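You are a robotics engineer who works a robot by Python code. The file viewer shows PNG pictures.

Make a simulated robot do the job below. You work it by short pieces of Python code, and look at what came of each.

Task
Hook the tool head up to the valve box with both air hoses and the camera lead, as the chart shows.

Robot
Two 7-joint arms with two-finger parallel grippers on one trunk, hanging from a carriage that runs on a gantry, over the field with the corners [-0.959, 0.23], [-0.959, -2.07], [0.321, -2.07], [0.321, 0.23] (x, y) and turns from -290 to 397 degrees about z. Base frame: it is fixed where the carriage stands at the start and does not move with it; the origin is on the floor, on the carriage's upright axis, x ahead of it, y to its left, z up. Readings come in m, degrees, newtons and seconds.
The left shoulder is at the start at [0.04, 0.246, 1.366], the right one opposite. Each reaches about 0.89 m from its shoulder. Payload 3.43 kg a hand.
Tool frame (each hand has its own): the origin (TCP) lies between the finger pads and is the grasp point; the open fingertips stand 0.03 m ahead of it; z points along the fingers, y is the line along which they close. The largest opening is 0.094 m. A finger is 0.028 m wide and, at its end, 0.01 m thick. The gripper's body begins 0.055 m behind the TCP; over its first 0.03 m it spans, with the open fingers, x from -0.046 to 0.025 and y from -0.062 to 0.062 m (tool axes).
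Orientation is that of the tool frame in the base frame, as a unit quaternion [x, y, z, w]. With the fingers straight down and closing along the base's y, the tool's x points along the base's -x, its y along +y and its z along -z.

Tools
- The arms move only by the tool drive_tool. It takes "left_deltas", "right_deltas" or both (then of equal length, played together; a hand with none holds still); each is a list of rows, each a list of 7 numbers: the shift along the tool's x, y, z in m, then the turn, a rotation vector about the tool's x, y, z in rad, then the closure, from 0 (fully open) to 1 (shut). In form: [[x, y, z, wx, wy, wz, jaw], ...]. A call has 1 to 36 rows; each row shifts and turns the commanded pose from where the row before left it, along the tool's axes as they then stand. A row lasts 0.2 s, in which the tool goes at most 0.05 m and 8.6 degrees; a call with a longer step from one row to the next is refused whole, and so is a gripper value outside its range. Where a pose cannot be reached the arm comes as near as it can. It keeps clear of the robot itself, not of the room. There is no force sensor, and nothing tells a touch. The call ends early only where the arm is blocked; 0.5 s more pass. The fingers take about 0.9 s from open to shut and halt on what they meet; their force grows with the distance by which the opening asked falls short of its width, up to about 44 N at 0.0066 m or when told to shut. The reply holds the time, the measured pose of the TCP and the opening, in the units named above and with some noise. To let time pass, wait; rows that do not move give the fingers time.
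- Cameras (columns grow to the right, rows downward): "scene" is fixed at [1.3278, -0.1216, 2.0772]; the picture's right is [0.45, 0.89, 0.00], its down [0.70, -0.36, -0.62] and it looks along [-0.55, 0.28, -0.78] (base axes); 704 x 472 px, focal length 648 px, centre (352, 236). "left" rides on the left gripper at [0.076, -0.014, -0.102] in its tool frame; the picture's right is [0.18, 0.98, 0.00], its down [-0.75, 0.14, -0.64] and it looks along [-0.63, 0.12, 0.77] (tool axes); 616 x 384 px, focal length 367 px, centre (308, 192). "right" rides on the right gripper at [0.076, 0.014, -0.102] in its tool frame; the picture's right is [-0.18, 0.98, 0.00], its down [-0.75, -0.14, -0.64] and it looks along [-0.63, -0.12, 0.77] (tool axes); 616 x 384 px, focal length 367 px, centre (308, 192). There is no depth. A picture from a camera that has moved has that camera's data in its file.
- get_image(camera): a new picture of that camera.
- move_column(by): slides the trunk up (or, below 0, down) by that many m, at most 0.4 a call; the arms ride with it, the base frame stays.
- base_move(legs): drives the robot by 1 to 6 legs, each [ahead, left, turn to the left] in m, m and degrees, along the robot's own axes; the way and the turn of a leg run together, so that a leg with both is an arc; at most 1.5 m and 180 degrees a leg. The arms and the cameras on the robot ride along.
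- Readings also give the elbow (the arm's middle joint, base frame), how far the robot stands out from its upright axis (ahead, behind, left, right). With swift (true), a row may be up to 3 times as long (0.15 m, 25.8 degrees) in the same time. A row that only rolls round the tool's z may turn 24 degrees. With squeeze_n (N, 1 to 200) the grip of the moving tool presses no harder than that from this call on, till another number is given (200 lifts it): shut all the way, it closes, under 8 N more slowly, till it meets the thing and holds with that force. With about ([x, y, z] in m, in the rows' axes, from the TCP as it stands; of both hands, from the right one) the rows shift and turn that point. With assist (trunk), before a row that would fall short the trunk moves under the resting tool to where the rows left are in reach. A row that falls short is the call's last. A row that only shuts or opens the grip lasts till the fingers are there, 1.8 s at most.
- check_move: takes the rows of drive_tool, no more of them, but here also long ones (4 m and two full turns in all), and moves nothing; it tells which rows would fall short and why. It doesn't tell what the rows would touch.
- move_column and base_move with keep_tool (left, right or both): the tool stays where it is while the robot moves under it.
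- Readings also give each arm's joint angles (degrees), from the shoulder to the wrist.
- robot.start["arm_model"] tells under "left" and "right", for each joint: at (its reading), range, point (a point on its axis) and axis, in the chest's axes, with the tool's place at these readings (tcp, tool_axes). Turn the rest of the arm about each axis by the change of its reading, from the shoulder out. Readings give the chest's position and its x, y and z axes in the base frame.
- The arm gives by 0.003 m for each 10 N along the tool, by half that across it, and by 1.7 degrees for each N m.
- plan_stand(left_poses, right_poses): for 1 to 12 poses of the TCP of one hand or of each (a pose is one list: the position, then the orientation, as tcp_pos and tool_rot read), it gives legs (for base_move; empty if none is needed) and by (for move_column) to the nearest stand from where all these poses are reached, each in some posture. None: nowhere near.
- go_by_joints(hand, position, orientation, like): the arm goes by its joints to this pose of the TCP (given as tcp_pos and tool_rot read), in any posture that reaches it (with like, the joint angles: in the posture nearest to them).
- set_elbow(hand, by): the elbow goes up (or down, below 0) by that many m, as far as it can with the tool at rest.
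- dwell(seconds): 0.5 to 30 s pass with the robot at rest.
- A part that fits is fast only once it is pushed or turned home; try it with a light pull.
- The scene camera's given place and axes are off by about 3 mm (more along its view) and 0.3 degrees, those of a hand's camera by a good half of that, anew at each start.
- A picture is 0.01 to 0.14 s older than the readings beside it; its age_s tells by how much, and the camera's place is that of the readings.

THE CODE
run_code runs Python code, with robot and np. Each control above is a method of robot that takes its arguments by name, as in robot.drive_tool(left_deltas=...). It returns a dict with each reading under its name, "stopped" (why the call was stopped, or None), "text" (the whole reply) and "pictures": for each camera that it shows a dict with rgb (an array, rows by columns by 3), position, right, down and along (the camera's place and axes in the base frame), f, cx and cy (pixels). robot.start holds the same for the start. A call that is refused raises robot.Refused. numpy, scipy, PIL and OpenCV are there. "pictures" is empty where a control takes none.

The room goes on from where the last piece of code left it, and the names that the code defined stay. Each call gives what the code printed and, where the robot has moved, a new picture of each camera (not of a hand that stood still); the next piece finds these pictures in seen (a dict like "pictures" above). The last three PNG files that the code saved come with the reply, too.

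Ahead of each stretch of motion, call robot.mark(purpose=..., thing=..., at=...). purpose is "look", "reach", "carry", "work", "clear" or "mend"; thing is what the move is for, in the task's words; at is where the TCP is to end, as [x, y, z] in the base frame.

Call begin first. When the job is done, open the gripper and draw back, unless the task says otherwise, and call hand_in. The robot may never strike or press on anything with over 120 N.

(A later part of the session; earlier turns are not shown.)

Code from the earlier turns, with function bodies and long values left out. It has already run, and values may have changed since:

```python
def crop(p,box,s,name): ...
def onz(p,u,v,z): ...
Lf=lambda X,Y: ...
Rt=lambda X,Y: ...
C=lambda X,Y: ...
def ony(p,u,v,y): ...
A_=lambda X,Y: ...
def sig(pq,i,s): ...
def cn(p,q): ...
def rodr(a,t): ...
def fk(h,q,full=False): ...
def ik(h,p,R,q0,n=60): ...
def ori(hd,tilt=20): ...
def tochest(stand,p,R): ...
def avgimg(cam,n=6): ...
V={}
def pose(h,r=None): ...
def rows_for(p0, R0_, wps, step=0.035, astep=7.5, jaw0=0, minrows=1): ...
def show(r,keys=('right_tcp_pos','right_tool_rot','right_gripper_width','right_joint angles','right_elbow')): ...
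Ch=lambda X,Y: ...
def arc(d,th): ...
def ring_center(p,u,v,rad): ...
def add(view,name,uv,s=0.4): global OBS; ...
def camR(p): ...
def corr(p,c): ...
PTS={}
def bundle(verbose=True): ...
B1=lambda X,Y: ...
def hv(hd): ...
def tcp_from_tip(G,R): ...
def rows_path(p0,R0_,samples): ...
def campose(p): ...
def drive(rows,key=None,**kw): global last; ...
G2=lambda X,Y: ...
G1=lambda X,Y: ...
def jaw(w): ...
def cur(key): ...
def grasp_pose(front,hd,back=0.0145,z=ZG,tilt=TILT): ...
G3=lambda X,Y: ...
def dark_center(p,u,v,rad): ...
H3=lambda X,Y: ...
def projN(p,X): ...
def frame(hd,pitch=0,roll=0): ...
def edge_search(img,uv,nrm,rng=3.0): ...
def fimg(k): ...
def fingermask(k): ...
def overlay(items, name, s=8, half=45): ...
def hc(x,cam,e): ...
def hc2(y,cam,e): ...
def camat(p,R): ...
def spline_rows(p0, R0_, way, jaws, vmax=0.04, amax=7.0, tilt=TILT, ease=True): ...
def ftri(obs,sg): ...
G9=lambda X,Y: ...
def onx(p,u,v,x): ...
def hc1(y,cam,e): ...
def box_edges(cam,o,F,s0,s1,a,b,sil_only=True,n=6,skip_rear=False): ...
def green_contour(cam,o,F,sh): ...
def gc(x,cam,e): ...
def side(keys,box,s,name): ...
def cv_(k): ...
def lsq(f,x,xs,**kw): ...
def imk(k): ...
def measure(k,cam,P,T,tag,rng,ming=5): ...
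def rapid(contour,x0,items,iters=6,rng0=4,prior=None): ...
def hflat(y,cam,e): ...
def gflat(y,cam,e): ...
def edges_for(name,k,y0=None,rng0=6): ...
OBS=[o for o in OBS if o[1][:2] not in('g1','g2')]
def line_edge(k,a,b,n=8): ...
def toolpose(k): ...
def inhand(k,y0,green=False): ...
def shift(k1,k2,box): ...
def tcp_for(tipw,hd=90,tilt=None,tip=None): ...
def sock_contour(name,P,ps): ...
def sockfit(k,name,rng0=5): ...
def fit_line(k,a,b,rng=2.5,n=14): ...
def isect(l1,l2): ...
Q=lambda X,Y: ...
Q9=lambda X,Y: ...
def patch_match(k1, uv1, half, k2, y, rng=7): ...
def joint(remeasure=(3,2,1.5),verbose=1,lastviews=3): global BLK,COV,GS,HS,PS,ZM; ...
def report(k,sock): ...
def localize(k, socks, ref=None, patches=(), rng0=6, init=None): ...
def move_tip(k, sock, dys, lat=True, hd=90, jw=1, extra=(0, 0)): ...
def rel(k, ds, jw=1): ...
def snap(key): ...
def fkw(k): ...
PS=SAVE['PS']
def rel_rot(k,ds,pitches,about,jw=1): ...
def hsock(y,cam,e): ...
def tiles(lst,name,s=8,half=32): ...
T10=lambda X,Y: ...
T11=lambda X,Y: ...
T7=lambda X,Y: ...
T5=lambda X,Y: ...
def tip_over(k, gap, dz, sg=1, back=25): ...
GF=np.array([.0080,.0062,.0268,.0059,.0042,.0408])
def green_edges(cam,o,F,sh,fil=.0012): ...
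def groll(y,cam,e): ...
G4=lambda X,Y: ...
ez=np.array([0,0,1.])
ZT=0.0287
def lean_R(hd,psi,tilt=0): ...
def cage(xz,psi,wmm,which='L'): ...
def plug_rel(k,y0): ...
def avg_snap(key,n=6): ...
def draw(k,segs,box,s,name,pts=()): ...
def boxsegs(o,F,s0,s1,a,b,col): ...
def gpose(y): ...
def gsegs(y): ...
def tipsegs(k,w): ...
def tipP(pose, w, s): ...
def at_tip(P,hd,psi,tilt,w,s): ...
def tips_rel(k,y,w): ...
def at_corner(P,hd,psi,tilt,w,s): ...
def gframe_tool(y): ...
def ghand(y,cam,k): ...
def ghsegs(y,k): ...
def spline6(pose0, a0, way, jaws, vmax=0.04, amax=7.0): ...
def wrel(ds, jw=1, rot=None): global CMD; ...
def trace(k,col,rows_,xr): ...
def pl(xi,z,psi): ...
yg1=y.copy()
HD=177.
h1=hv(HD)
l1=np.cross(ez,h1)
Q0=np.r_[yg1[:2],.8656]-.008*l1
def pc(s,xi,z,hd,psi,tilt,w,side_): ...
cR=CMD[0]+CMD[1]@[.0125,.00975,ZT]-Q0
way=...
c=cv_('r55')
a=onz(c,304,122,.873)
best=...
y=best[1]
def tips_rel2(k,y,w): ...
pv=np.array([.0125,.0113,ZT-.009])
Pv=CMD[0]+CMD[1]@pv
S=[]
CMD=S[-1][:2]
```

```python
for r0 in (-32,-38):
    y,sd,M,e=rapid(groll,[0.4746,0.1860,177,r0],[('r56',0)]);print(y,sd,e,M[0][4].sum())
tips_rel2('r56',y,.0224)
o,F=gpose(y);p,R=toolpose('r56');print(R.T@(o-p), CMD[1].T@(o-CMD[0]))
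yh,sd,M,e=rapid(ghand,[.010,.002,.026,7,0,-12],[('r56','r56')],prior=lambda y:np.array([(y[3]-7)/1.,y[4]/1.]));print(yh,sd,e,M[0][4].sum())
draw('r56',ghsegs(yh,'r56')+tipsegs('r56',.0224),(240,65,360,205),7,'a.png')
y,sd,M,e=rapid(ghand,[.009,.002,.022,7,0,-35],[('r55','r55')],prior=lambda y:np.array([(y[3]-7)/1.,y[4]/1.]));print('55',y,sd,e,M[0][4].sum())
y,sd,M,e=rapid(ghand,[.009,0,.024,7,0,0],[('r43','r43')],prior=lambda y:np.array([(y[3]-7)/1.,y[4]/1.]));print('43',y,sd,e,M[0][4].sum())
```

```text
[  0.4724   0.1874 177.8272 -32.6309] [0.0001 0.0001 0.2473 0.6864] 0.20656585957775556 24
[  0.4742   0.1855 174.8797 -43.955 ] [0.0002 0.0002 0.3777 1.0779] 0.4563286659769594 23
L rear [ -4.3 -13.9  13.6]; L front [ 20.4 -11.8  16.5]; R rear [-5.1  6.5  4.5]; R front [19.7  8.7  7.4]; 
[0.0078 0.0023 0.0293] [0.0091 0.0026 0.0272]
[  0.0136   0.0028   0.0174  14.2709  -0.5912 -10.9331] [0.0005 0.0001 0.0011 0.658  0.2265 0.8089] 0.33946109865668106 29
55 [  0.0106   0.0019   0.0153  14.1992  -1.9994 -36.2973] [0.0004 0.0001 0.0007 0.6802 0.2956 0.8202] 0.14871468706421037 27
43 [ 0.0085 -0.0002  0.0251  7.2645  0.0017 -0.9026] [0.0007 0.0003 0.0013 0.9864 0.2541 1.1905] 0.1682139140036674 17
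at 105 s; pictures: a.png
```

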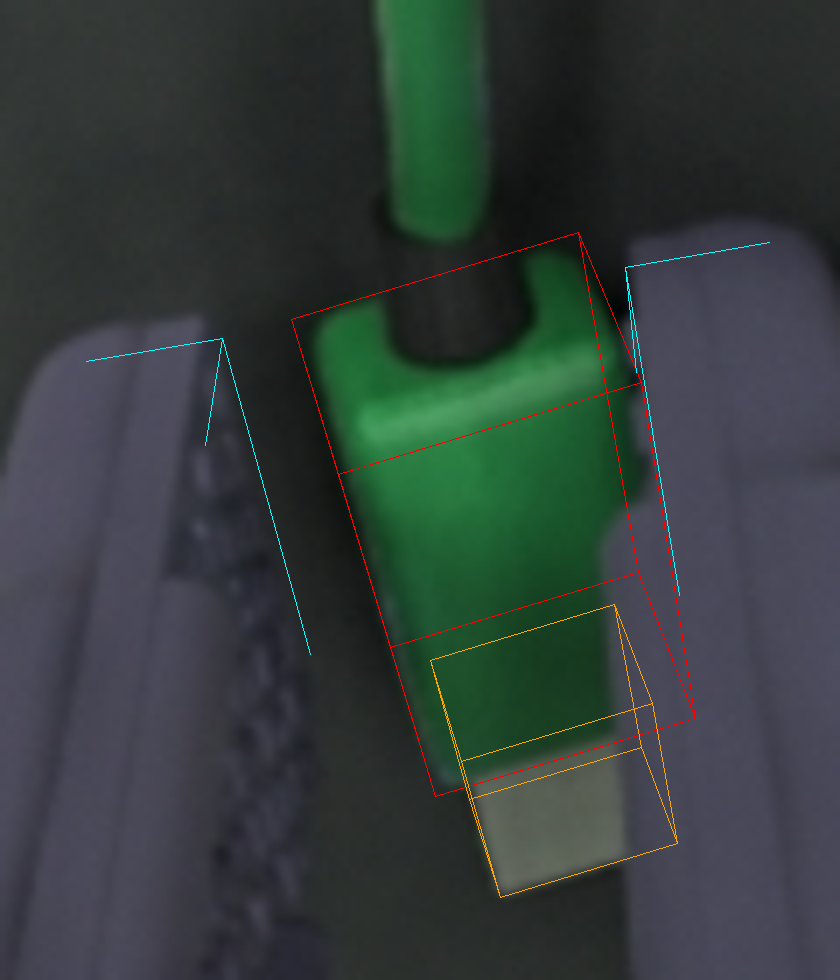

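```python
pv=np.array([.0125,0,.025]);Pv=CMD[0]+CMD[1]@pv
Rf=lean_R(177,0,7);zf=.8659+(Rf@(pv-[.0125,0,ZT]))[2];print((Pv[2]-.8656)*1e3,(zf-.8656)*1e3)
S=[(*CMD,jaw(.017)),(*CMD,jaw(.017))]
for f in (.12,.38,.66,.9,1):
    R=lean_R(177,-24*(1-f),7);P=Pv.copy();P[2]+=(zf-Pv[2])*f;S.append((P-R@pv,R,jaw(.017)))
    print(((S[-1][0]+R@[.0125,.0085,ZT])[2]-.8656)*1e3,-24*(1-f))
S.append((*S[-1][:2],1.))
drive(rows_path(*CMD,S),'57');CMD=S[-1][:2]
side(['r43','r57'],(250,75,350,205),6,'a.png')
```

```text
10.755463332364435 3.972420761072848
3.4530211766363728 -21.12
2.4458768588051516 -14.879999999999999
1.43694347397616 -8.16
0.6255825373868706 -2.3999999999999995
0.29999999999996696 0
stopped: None t 107.7
right_tcp_pos=[0.4698, 0.1868, 0.8937]
right_tool_rot=[0.998, -0.027, -0.06, -0.003]
right_gripper_width=0.015
right_joint angles=[67.7, 48.2, -103.8, 114.6, -60.2, -23.6, 68.3]
right_elbow=[0.7646, 0.1334, 1.2648]
campose [0.4702 0.1863 0.896 ] hd 176.86 tilt 7.06 roll -0.22
at 108 s; pictures: scene, right, a.png
```

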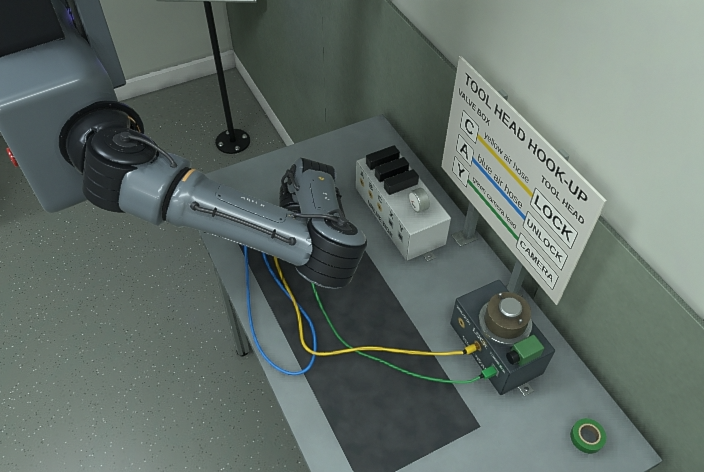

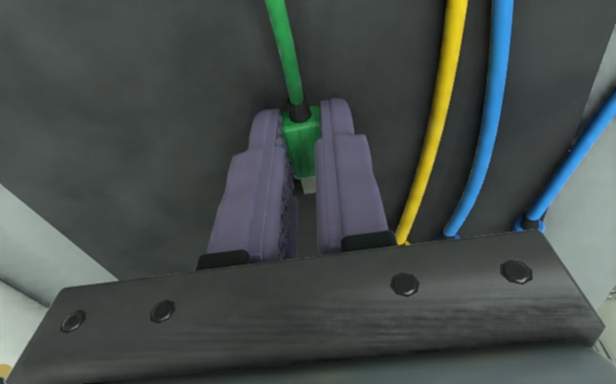

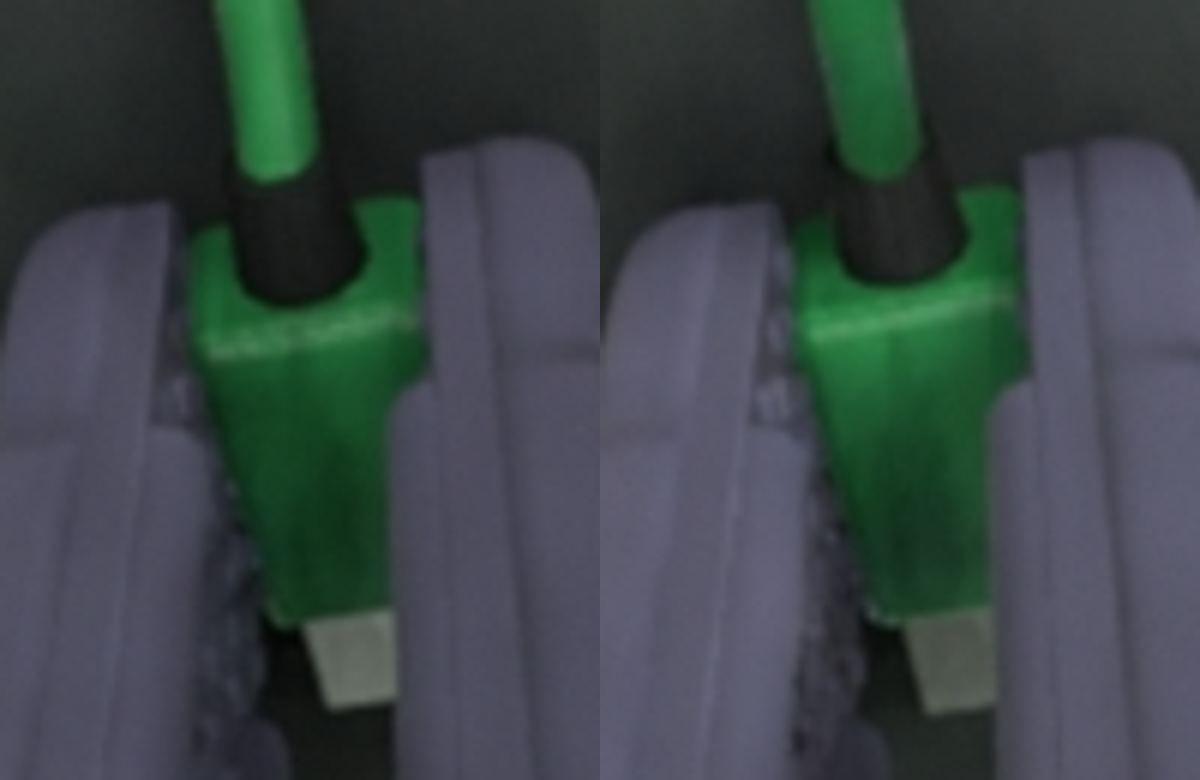

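```python
print([shift('r44','r50',b) for b in [(285,104,318,140),(293,168,314,184)]],[shift('r43','r57',b) for b in [(285,104,318,140),(293,168,314,184),(300,184,314,197)]])
pe,Re=tcp_for(PTS['Y']+[0,-.013,0],90,7.0);pe[2]=.9413;print(pe)
rows,end=spline6(CMD,(177,7,0),[(0.472,0.19,0.922,173,7,0),(0.508,0.245,0.952,137,7,0),(0.549,0.315,0.95,98,7,0),(pe[0]-.0005,pe[1]-.012,pe[2]+.001,90,7,0),(*pe,90,7,0)],[1]*6)
print(len(rows),robot.check_move(right_deltas=rows)['text'])
robot.mark(purpose='carry',thing='green camera lead plug to socket Y',at=[float(x) for x in end[0]])
drive(rows,'58');CMD=end
crop(V['r58'],(240,85,360,265),5.5,'a.png')
```

```text
[array([ 0.  , -0.11]), array([ 0.45, -1.  ])] [array([-0.23, -2.83]), array([-0.18, -0.58]), array([0.21, 1.15])]
[0.5561 0.3567 0.9413]
16 every row is in reach
stopped: None t 111.4
right_tcp_pos=[0.5569, 0.3577, 0.9397]
right_tool_rot=[-0.705, 0.707, 0.045, 0.043]
right_gripper_width=0.015
right_joint angles=[72.1, 48.0, -93.1, 90.7, -68.4, -17.1, 135.4]
right_elbow=[0.7595, 0.1443, 1.2891]
campose [0.5574 0.3564 0.9417] hd 90.0 tilt 7.24 roll 0.09
at 111 s; pictures: scene, right, a.png
```

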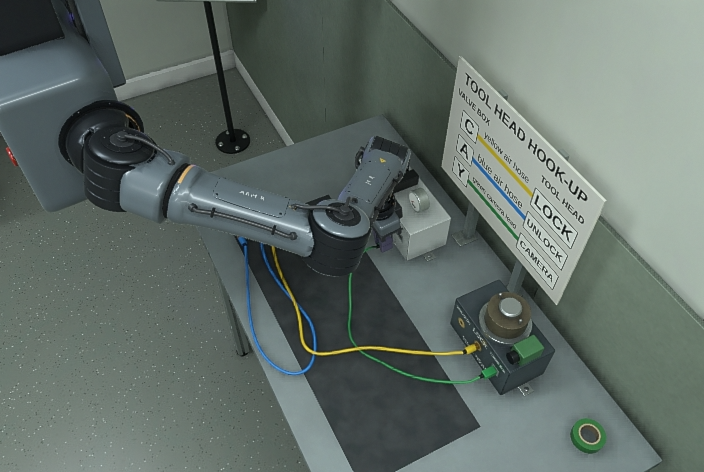

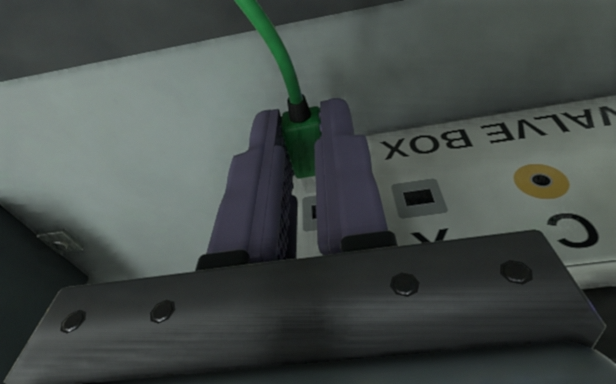

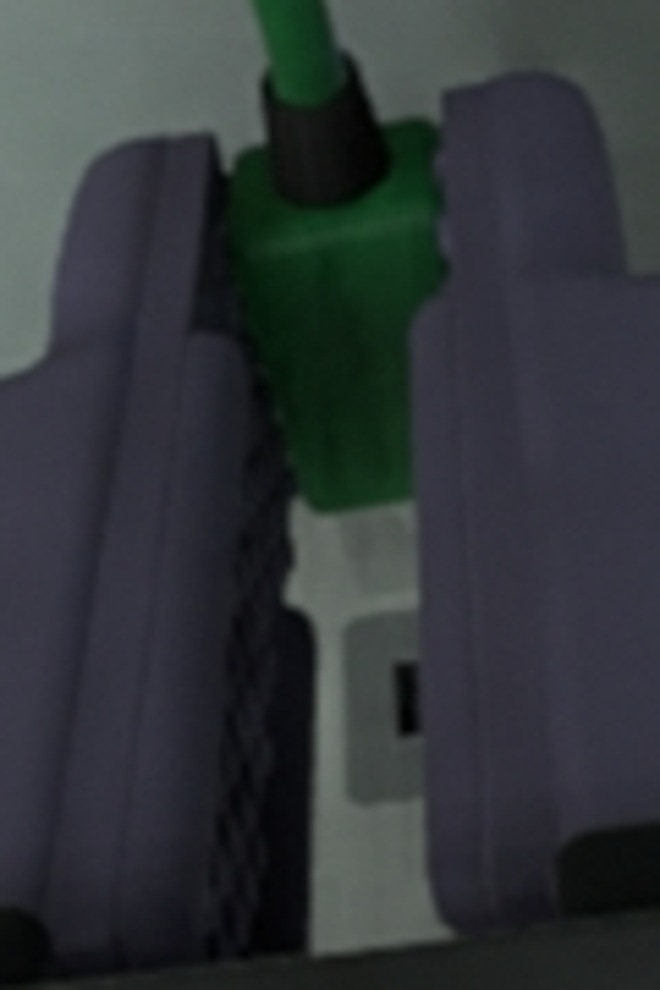

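```python
localize('r58',['C','X','Y']);report('r58','Y')
it=[]
for n in ['C','X','Y']:
    P,T,tag=sock_contour(n,PTS[n],PS);it.append(('r58',P,None))
overlay(it,'b.png',s=6,half=40)
for n in ['C','X']:print(n,sockfit('r58',n)[:2],PTS[n])
for n in ['UN']:print(n,sockfit('r44',n)[:2],PTS[n])
print({n:PTS[n] for n in 'ABCXY'})
print(OBS if len(str(OBS))<1500 else str(OBS)[:1500])
```

```text
loc r58 [ 0.72 -1.32  2.07  2.06 -1.66  3.81] n [48, 32, 10] 0 rms 1.0 patch res []
r58 tip [0.5569 0.3919 0.9137] tip-socket mm [  0.77 -12.76  -2.77] axis hd 89.79 pitch -0.26 roll 0.2
C (array([0.4564, 0.9165, 0.011 , 0.0034]), np.float64(0.14491626779809463)) [0.4565 0.4055 0.9165]
X (array([0.5114, 0.9166, 0.0109, 0.011 , 0.0063, 0.0042]), np.float64(0.19203251480956543)) [0.5112 0.4047 0.9165]
UN (array([0.8113, 0.9167, 0.0111, 0.0034]), np.float64(0.1631728560313497)) [0.8113 0.4042 0.9167]
{'A': array([0.3662, 0.4056, 0.9165]), 'B': array([0.4114, 0.4056, 0.9165]), 'C': array([0.4565, 0.4055, 0.9165]), 'X': array([0.5112, 0.4047, 0.9165]), 'Y': array([0.5561, 0.4046, 0.9165])}
[('s0', 'A', 362.05889958734514, 182.42214580467672, 0.25), ('s0', 'B', 370.63335278669393, 194.54231105923552, 0.25), ('s0', 'C', 379.56052093973443, 207.07082056520258, 0.25), ('s0', 'UN', 461.5486219739293, 322.69577281191806, 0.25), ('s0', 'LOCK', 477.8692413674331, 345.7446396280031, 0.25), ('l0', 'UN', 393.61827647381176, 122.27240091767831, 0.25), ('l0', 'LOCK', 381.0626865319508, 155.6087931014144, 0.25), ('r0', 'UN', 579.521377164755, 198.49672866623047, 0.25), ('r1', 'A', 345.4700476877769, 133.69991625953904, 0.25), ('r1', 'B', 316.93524942186986, 141.75668979187313, 0.25), ('r1', 'C', 289.3921647403012, 149.5449038877557, 0.25), ('r1', 'LOCK', 70.79810160042295, 211.2591964242803, 0.25), ('r1',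 'UN', 98.89795965061806, 203.30081282211148, 0.25), ('s0', 'X', 390.7142857142857, 223.0, 0.6), ('s0', 'Y', 400.2857142857143, 236.57142857142856, 0.6), ('s0', 'CAM', 495.0, 370.0, 0.6), ('l0', 'CAM', 370.25, 185.0, 0.6), ('r1', 'X', 256.8333333333333, 158.33333333333334, 0.6), ('r1', 'Y', 231.16666666666666, 165.66666666666669, 0.6), ('r1', 'CAM', 43.75, 218.5, 0.6), ('s0', 'mFL', 328.54545454545456, 194.9090909090909, 0.6), ('r1', 'mFL', 359.55555555555554, 66.88888888888889, 0.6), ('s0', 'mFR', 480.0, 427.0, 0.6), ('l0', 'mFR', 320.0, 189.5, 0.6), ('s0', 'hTL', 456.7142857142857, 298.85714285714283, 0.6), ('l0', 'hTL', 409.25, 117.0, 0.6), ('r0', 'hTL', 601.0, 200.75, 0.6), ('s0', 'hBL', 450.42857142857144, 322.85714285714283, 0.6), ('l0', 'hBL', 395.75, 86.75, 0.6), ('r
at 111 s; pictures: b.png
```

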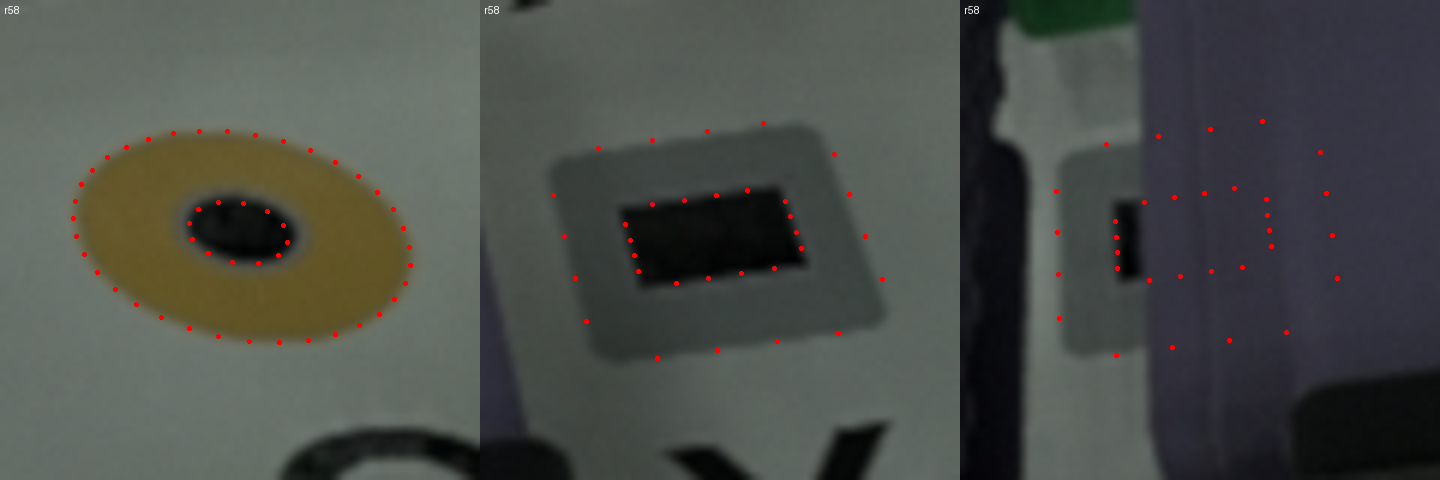

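```python
robot.mark(purpose='work',thing='green camera lead plug into socket Y',at=[.556,.385,.942])
drive(wrel([(-.4,5,.8),(-.1,4,.2),(0,3,0),(0,2.3,0),(0,2.2,0)]),'59')
localize('r59',['C','X','Y']);report('r59','Y')
side(['r46','r59'],(280,150,340,230),11,'a.png')
```

```text
stopped: None t 112.6
right_tcp_pos=[0.5566, 0.3725, 0.9396]
right_tool_rot=[-0.705, 0.706, 0.044, 0.042]
right_gripper_width=0.015
right_joint angles=[72.5, 46.1, -92.8, 86.6, -68.4, -15.8, 133.2]
right_elbow=[0.7535, 0.149, 1.2872]
campose [0.5571 0.3731 0.9413] hd 89.98 tilt 7.14 roll 0.12
loc r59 [ 0.53 -1.27  1.53  2.28 -0.22  2.47] n [48, 32, 7] 0 rms 1.25 patch res []
r59 tip [0.5565 0.4082 0.9137] tip-socket mm [ 0.41  3.54 -2.83] axis hd 89.88 pitch -0.37 roll 0.24
at 113 s; pictures: scene, right, a.png
```

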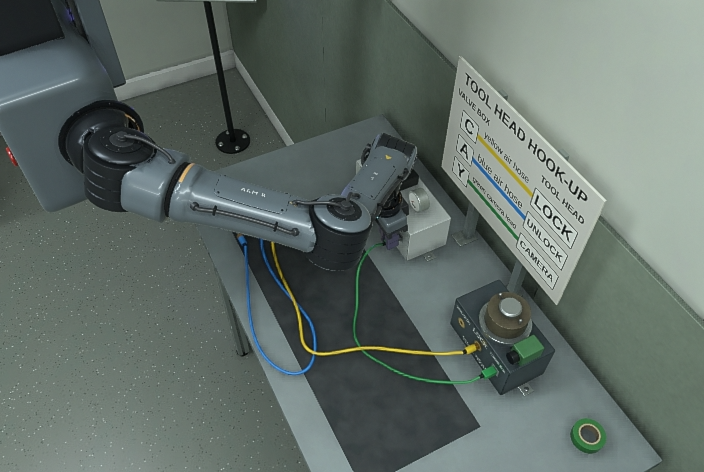

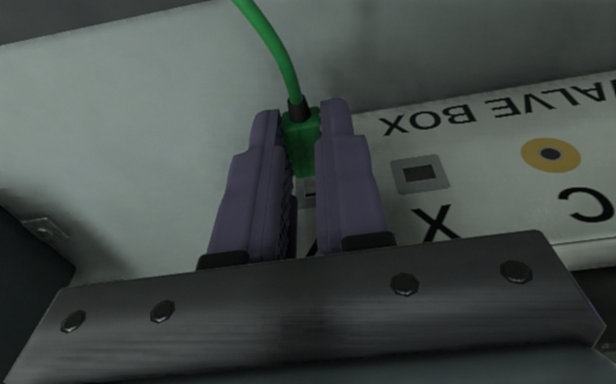

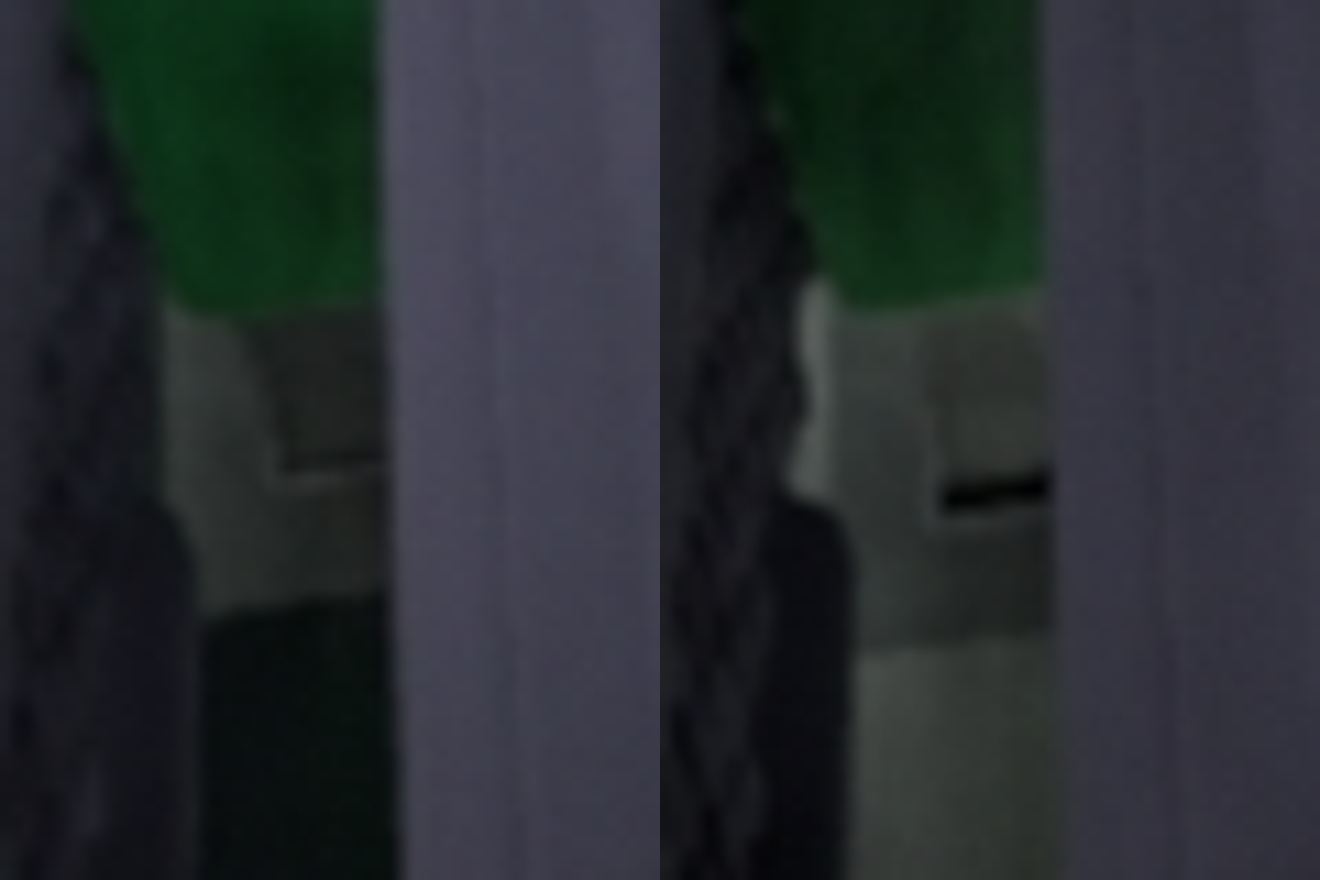

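```python
drive(wrel([(0,2,0),(0,2.3,0),(0,2.3,0)]),'60')
localize('r60',['C','X','Y']);report('r60','Y')
side(['r47','r60'],(280,150,340,230),11,'a.png')
```

```text
stopped: None t 113.5
right_tcp_pos=[0.5566, 0.3794, 0.9415]
right_tool_rot=[0.706, -0.706, -0.043, -0.043]
right_gripper_width=0.015
right_joint angles=[72.8, 45.5, -92.7, 85.3, -68.8, -15.4, 132.7]
right_elbow=[0.748, 0.1517, 1.2878]
campose [0.5571 0.378  0.9427] hd 89.98 tilt 7.13 roll 0.05
loc r60 [ 0.92 -1.3   0.8   2.22 -0.98  2.22] n [47, 32, 6] 0 rms 1.21 patch res []
r60 tip [0.5562 0.4126 0.9156] tip-socket mm [ 0.13  7.93 -0.93] axis hd 89.85 pitch -0.38 roll 0.13
at 114 s; pictures: scene, right, a.png
```

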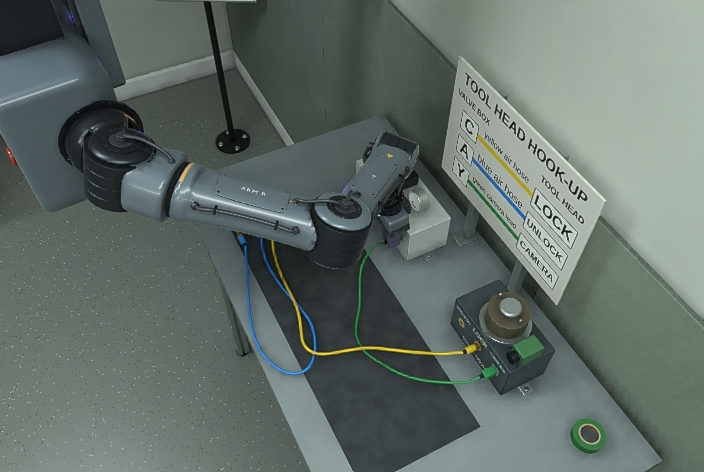

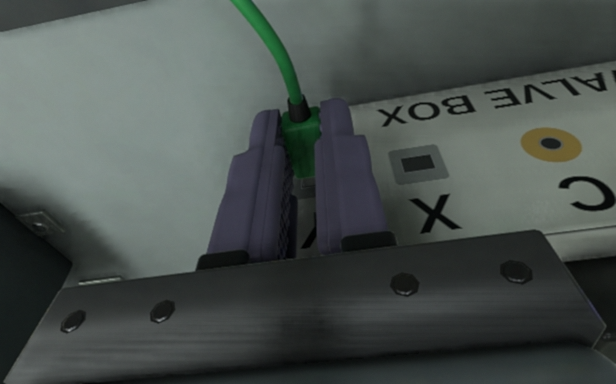

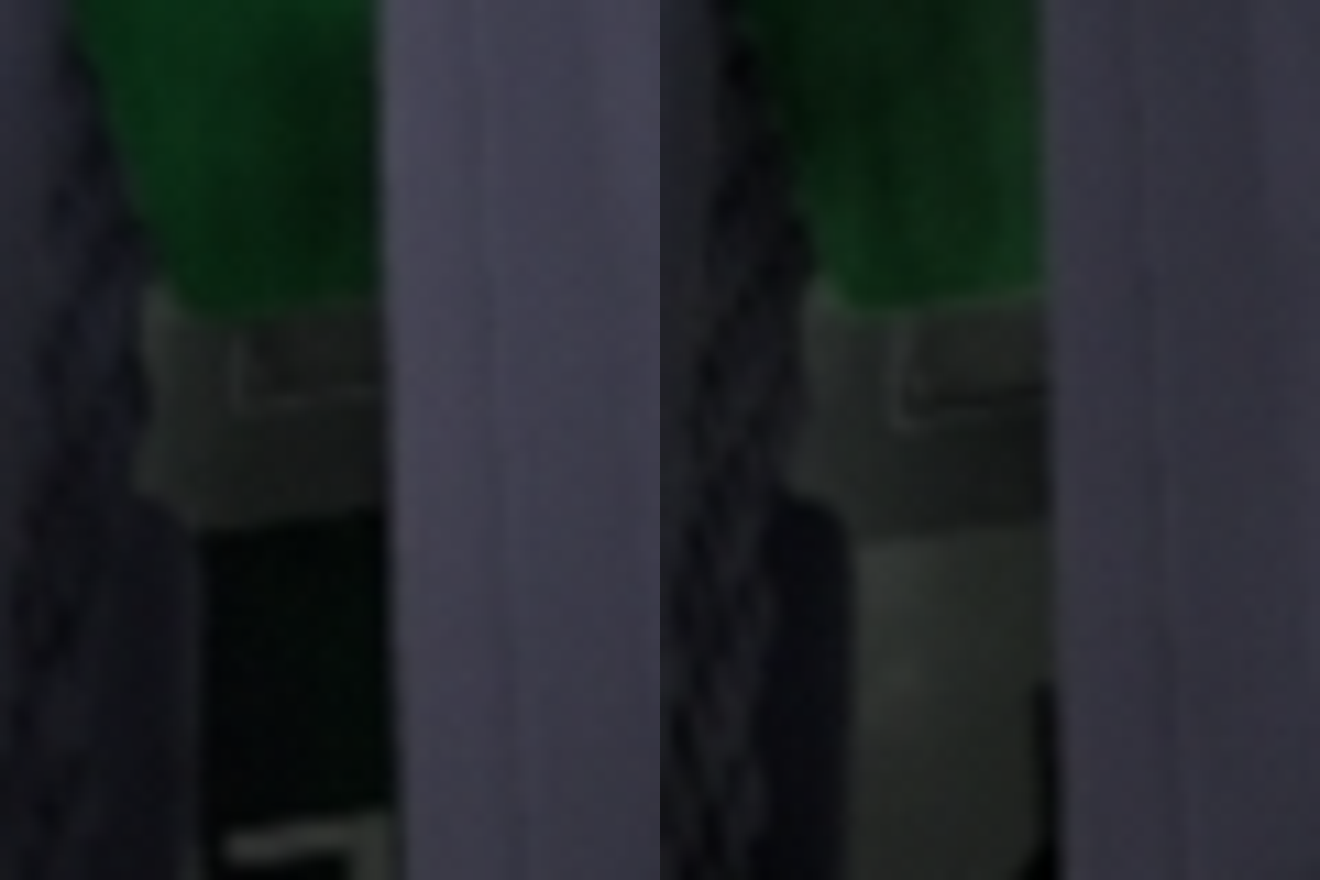

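```python
drive(wrel([(0,2.7,.4),(0,3,.3),(0,3,0),(0,2.7,0),(0,2.4,0)],rot=[(.3,0,0),(.2,0,0),(.2,0,0),(.2,0,0),(.1,0,0)]),'61')
localize('r61',['C','X']);report('r61','Y')
side(['r50','r61'],(280,150,340,230),11,'a.png')
```

```text
stopped: None t 114.7
right_tcp_pos=[0.5562, 0.3849, 0.9403]
right_tool_rot=[0.706, -0.706, -0.045, -0.042]
right_gripper_width=0.015
right_joint angles=[73.0, 44.6, -92.4, 83.3, -68.5, -15.0, 131.5]
right_elbow=[0.7435, 0.1572, 1.2909]
campose [0.5558 0.3842 0.9422] hd 90.0 tilt 7.17 roll 0.26
loc r61 [-0.32 -0.69  1.5   2.11 -0.89  3.37] n [48, 32] 0 rms 1.21 patch res []
r61 tip [0.5562 0.4196 0.915 ] tip-socket mm [ 0.03 14.93 -1.45] axis hd 89.83 pitch -0.33 roll 0.39
at 115 s; pictures: scene, right, a.png
```

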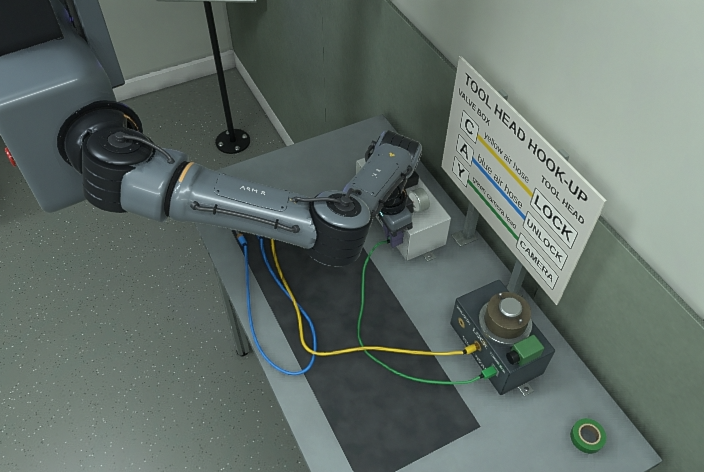

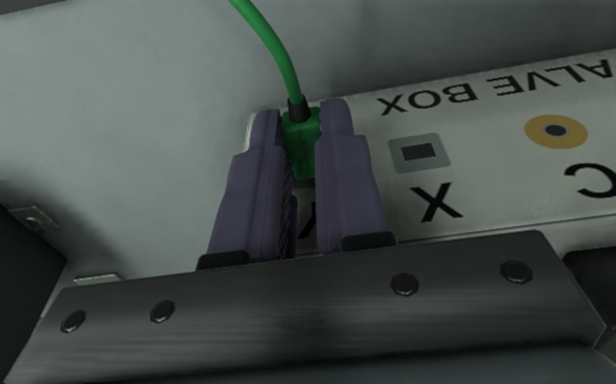

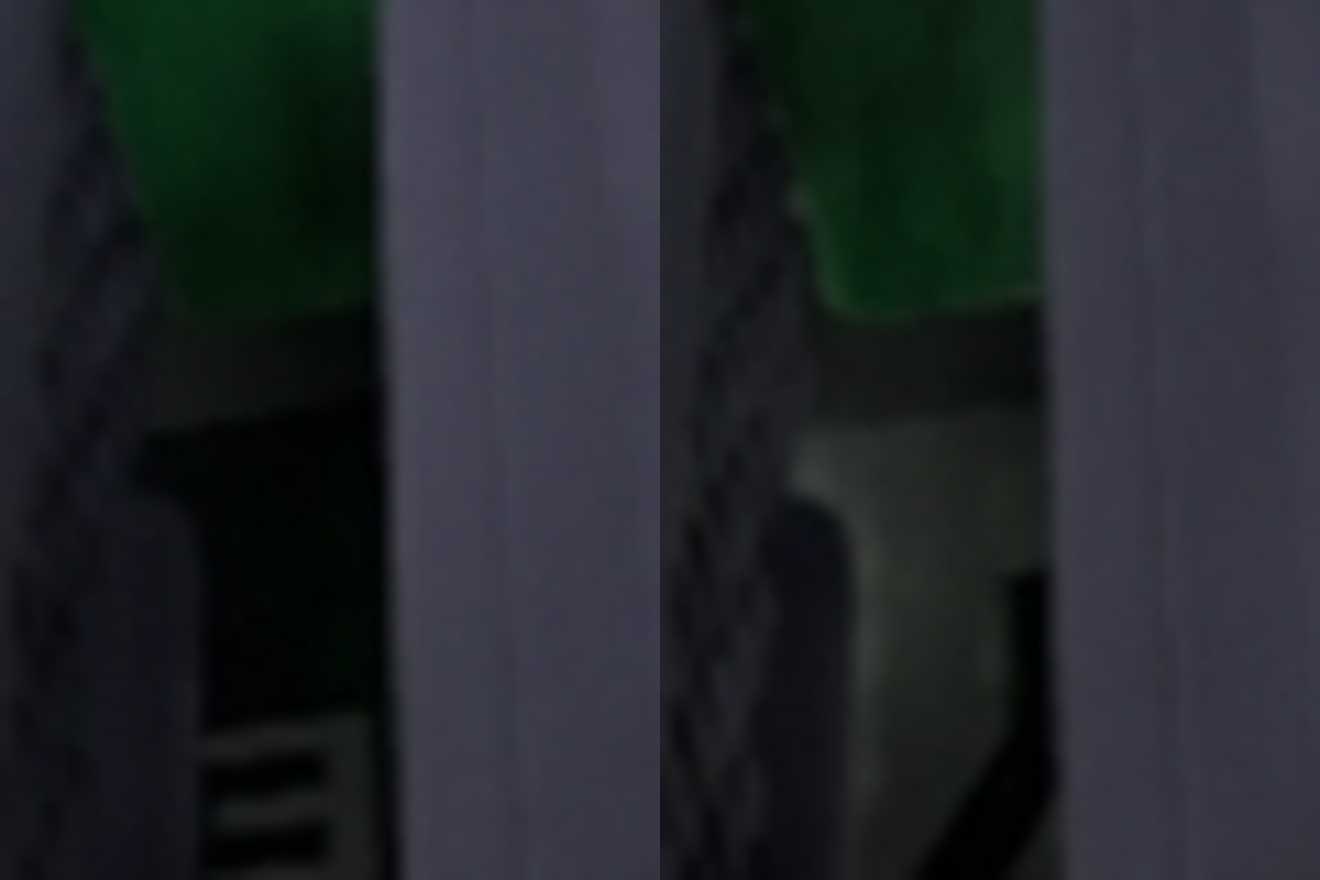

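```python
drive(wrel([(0,1.6,0),(0,0,0),(0,-5,0),(0,-4.6,0),(0,-2.3,0),(0,-1.4,0)],rot=[(.1,0,0),(0,0,0),(-.4,0,0),(-.4,0,0),(-.1,0,0),(0,0,0)]),'62')
localize('r62',['C','X']);report('r62','Y')
side(['r61','r62'],(280,150,340,230),11,'a.png')
```

```text
stopped: None t 116.1
right_tcp_pos=[0.5559, 0.3847, 0.9402]
right_tool_rot=[-0.704, 0.707, 0.047, 0.046]
right_gripper_width=0.015
right_joint angles=[72.5, 45.1, -92.2, 84.4, -68.5, -15.8, 132.2]
right_elbow=[0.7482, 0.1535, 1.2855]
campose [0.5562 0.3843 0.9421] hd 89.75 tilt 7.53 roll 0.01
loc r62 [ 0.1  -0.94  0.94  2.18 -0.41  3.9 ] n [47, 32] 0 rms 1.11 patch res []
r62 tip [0.5562 0.4193 0.9154] tip-socket mm [ 0.09 14.71 -1.12] axis hd 89.59 pitch 0.03 roll 0.18
at 116 s; pictures: scene, a.png
```

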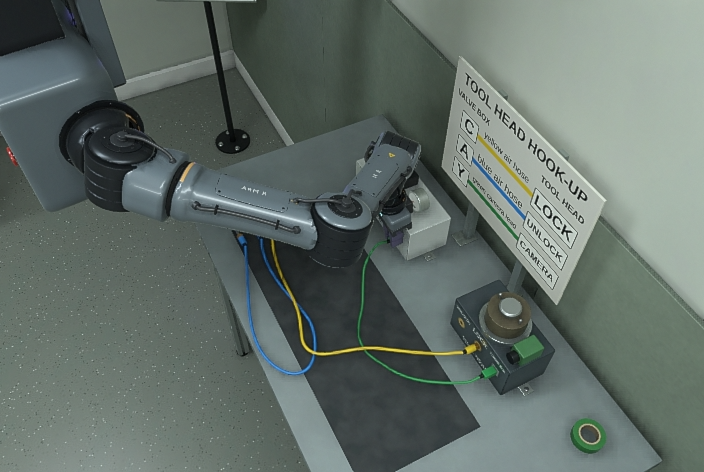

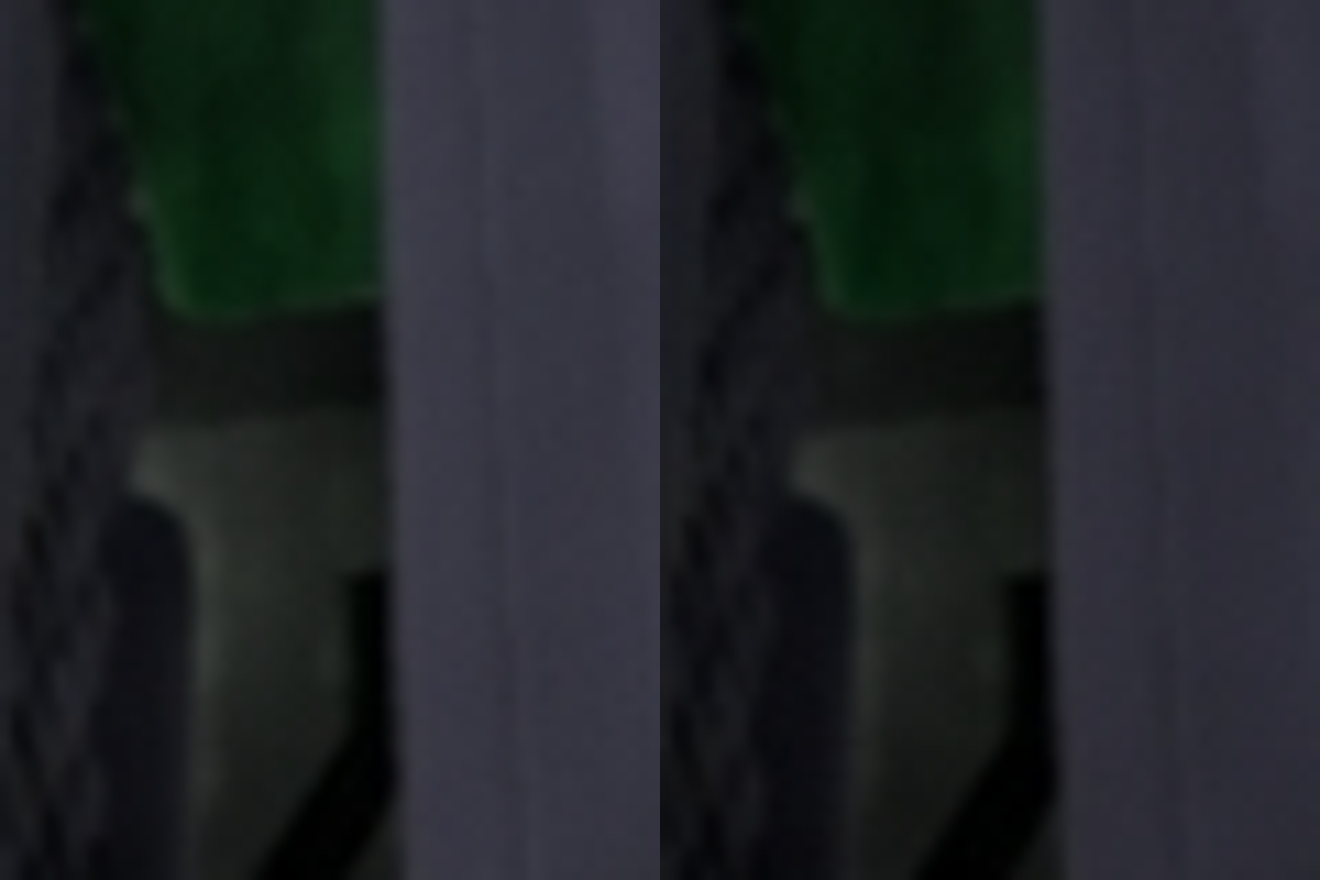

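```python
robot.mark(purpose='clear',thing='green camera lead plug in socket Y',at=[.55,.35,.985])
drive([[0,0,0,0,0,0,jaw(.034)]])
p=CMD[0]
rows,end=spline6(CMD,(90,7.2,0),[(p[0],p[1]-.012,p[2]+.024,90,7,0),(p[0]-.02,p[1]-.05,.99,101,6.4,0),(0.45,0.22,.98,152,6.4,0),(0.401,0.16,.945,177,6.4,0),(0.392,0.154,0.929,180,6.4,0)],[jaw(.034)]*2+[jaw(.03)]*4)
print(len(rows),robot.check_move(right_deltas=rows)['text'])
robot.mark(purpose='reach',thing='loose plug of the yellow air hose',at=[float(x) for x in end[0]])
drive(rows,'63');CMD=end
crop(V['r63'],(220,60,440,250),5,'a.png')
```

```text
stopped: None t 116.9
right_tcp_pos=[0.5555, 0.3823, 0.9407]
right_tool_rot=[-0.704, 0.707, 0.047, 0.046]
right_gripper_width=0.0338
right_joint angles=[72.5, 45.3, -92.1, 84.9, -68.5, -16.0, 132.5]
right_elbow=[0.7483, 0.1556, 1.2874]
17 every row is in reach
stopped: None t 120.9
right_tcp_pos=[0.3934, 0.154, 0.9266]
right_tool_rot=[0.998, -0.003, -0.056, -0.003]
right_gripper_width=0.0295
right_joint angles=[73.2, 35.0, -106.3, 119.4, -66.5, -24.5, 85.5]
right_elbow=[0.6959, 0.1833, 1.2721]
campose [0.3929 0.1528 0.928 ] hd 179.59 tilt 6.52 roll -0.29
at 121 s; pictures: scene, right, a.png
```

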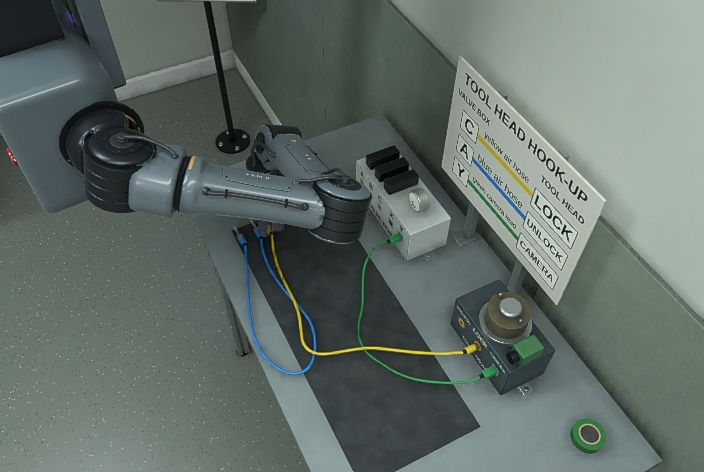

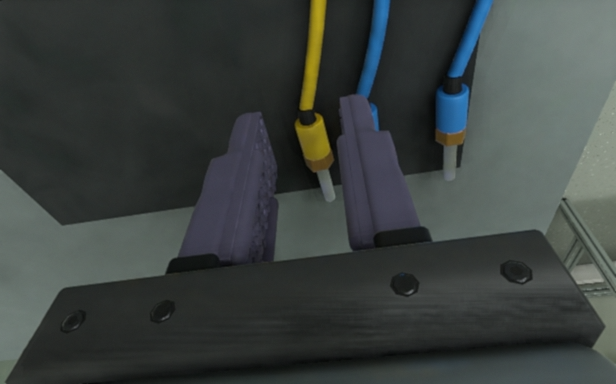

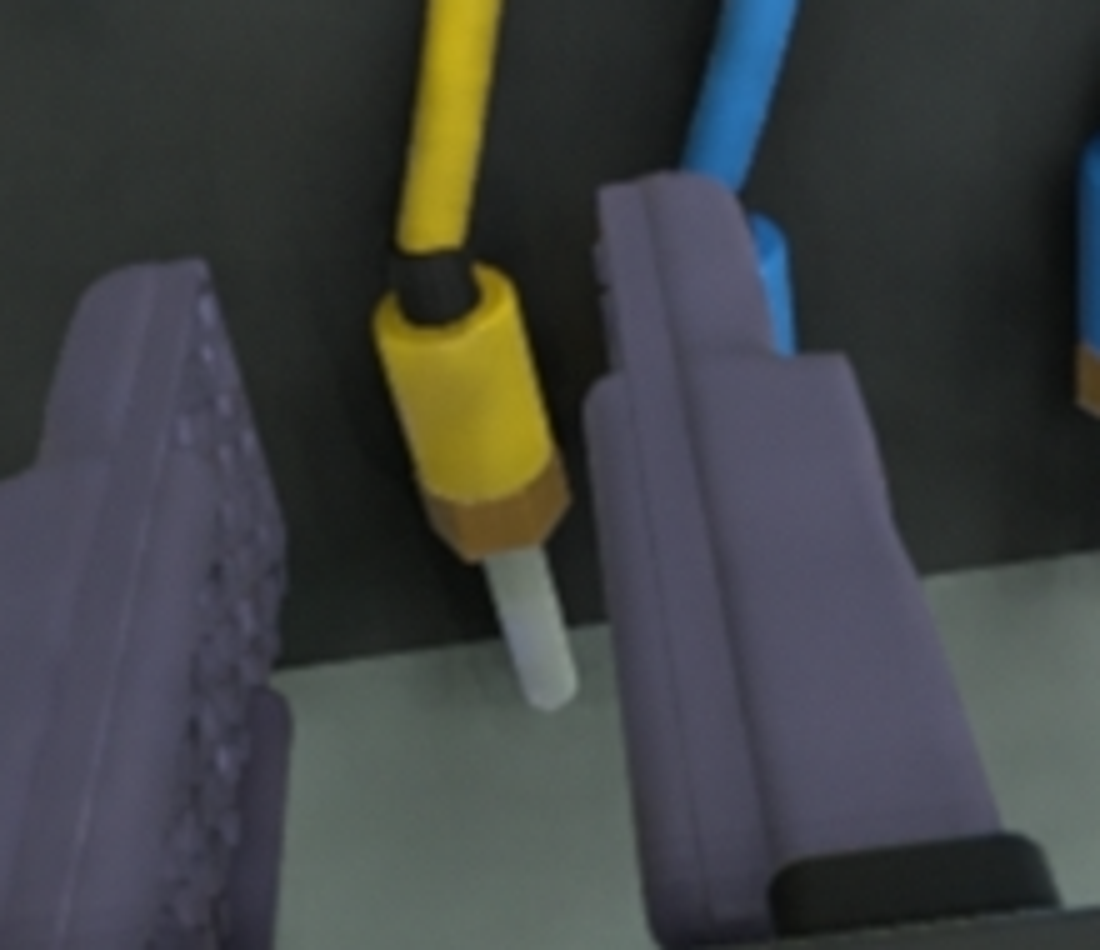

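```python
avg_snap('63a',6)
yy,sd,M,e=rapid(hflat,[.376,.154,180,0],[('r63a',0)],rng0=5,iters=8,prior=lambda y:np.r_[y[3]/20]);print(yy,sd,e,M[0][4].sum())
it=[('r63a',hflat(yy,cv_('r63a'),0)[0][M[0][5]],M[0][2][M[0][4]])]
yb1,sd,M,e=rapid(hflat,[.379,.0873,184,0],[('r63a',0)],rng0=5,iters=8,prior=lambda y:np.r_[y[3]/20]);print(yb1,sd,e,M[0][4].sum())
it+=[('r63a',hflat(yb1,cv_('r63a'),0)[0][M[0][5]],M[0][2][M[0][4]])]
overlay(it,'a.png',s=7,half=55)
c=cv_('r63a');print('b2 right edge',onz(c,379,120,.872),'b2 hose',onz(c,362,95,.872))
y10=rapid(hflat,[.376,.204,180,0],[('r10',0)],rng0=5,iters=8,prior=lambda y:np.r_[y[3]/20])[0];print('y2 in r10',y10,cur('10')[0],cur('12')[0])
print(CMD[0],cur('63')[0])
```

```text
pos sd [0. 0. 0.]
[  0.3753   0.1539 182.2794  -2.1387] [0.0001 0.     0.0963 2.66  ] 0.18596862287666577 57
[  0.3783   0.0859 183.1824   3.7577] [0.0001 0.     0.0941 2.7893] 0.18085308710926126 57
b2 right edge [0.3693 0.1199 0.872 ] b2 hose [0.3849 0.1269 0.872 ]
y2 in r10 [  0.3756   0.2051 179.3334  -1.9053] [0.391  0.2049 0.9306] [0.3756 0.2042 0.8959]
[0.392 0.154 0.929] [0.3929 0.1528 0.928 ]
at 121 s; pictures: a.png
```

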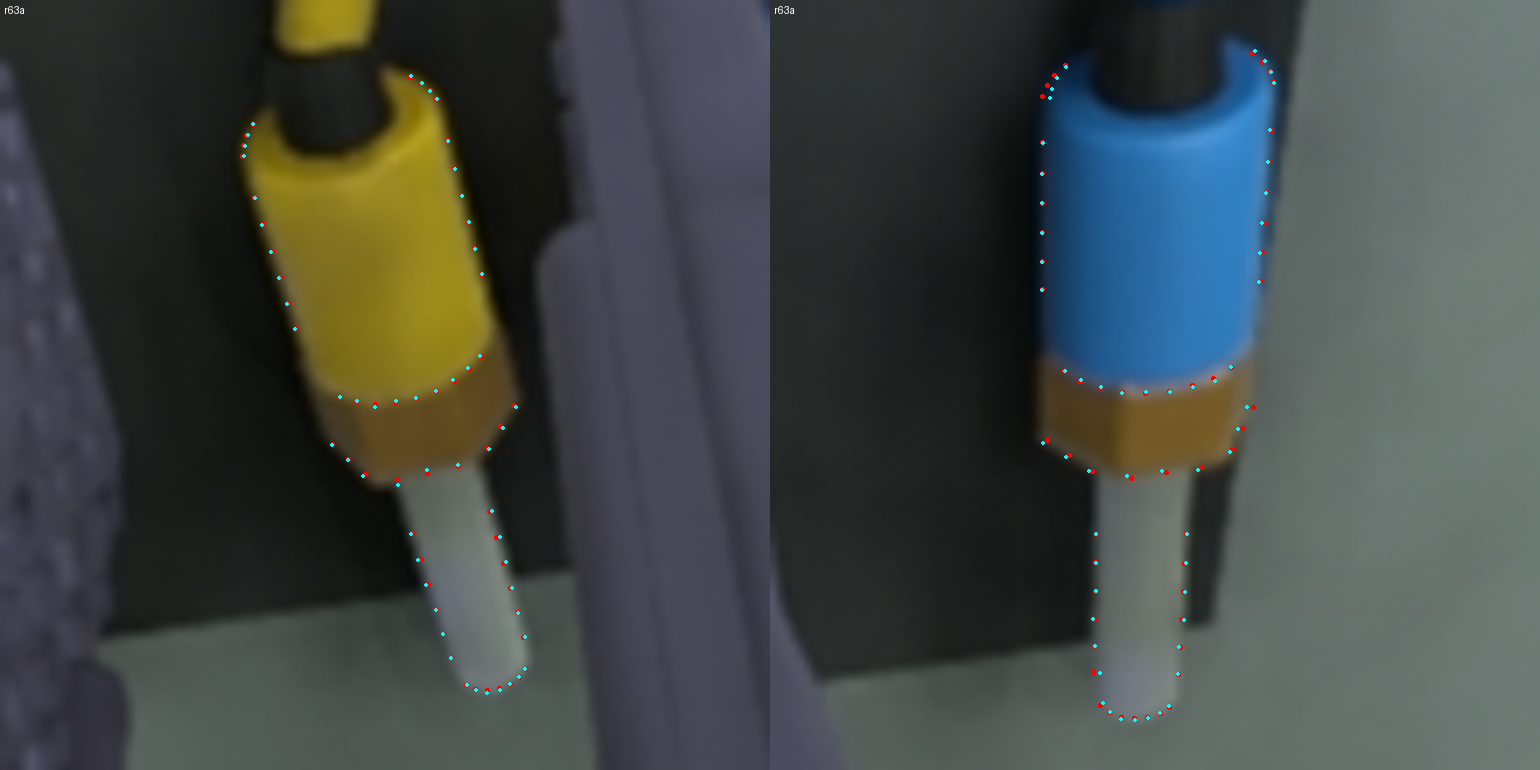

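```python
def grip_hose(y,k,wopen,off=0.,key=None,z=.8958):
    global CMD
    hd=y[2];h=hv(hd);l=np.cross(ez,h);pc_,Rc=cur(k);hdc=np.degrees(np.arctan2(-Rc[0,1],Rc[1,1]))%360
    err=(pc_-CMD[0])*[1,1,0]*.5
    g=np.r_[y[:2],z]+.0004*h-off*l-err
    hd0=np.degrees(np.arctan2(-CMD[1][0,1],CMD[1][1,1]))%360
    rows,end=spline6(CMD,(hd0,6.4,0),[(*(g-.003*h+[0,0,.018]),hd,6.4,0),(*(g+[0,0,.006]),hd,6.4,0),(*g,hd,6.4,0)],[jaw(wopen)]*4,vmax=.009)
    robot.mark(purpose='reach',thing=THING,at=[float(x) for x in g])
    drive(rows,key);CMD=end;return g
THING='loose plug of the yellow air hose'
grip_hose(yy,'63',.019,.0008,'64')
side(['r12','r64'],(250,75,350,205),6,'a.png')
```

```text
stopped: None t 122.5
right_tcp_pos=[0.3751, 0.157, 0.8942]
right_tool_rot=[0.998, 0.016, -0.056, -0.001]
right_gripper_width=0.0187
right_joint angles=[69.7, 31.1, -107.4, 113.0, -63.3, -26.0, 80.1]
right_elbow=[0.6764, 0.1801, 1.2516]
campose [0.376  0.1555 0.8952] hd -178.15 tilt 6.5 roll -0.24
at 123 s; pictures: scene, right, a.png
```

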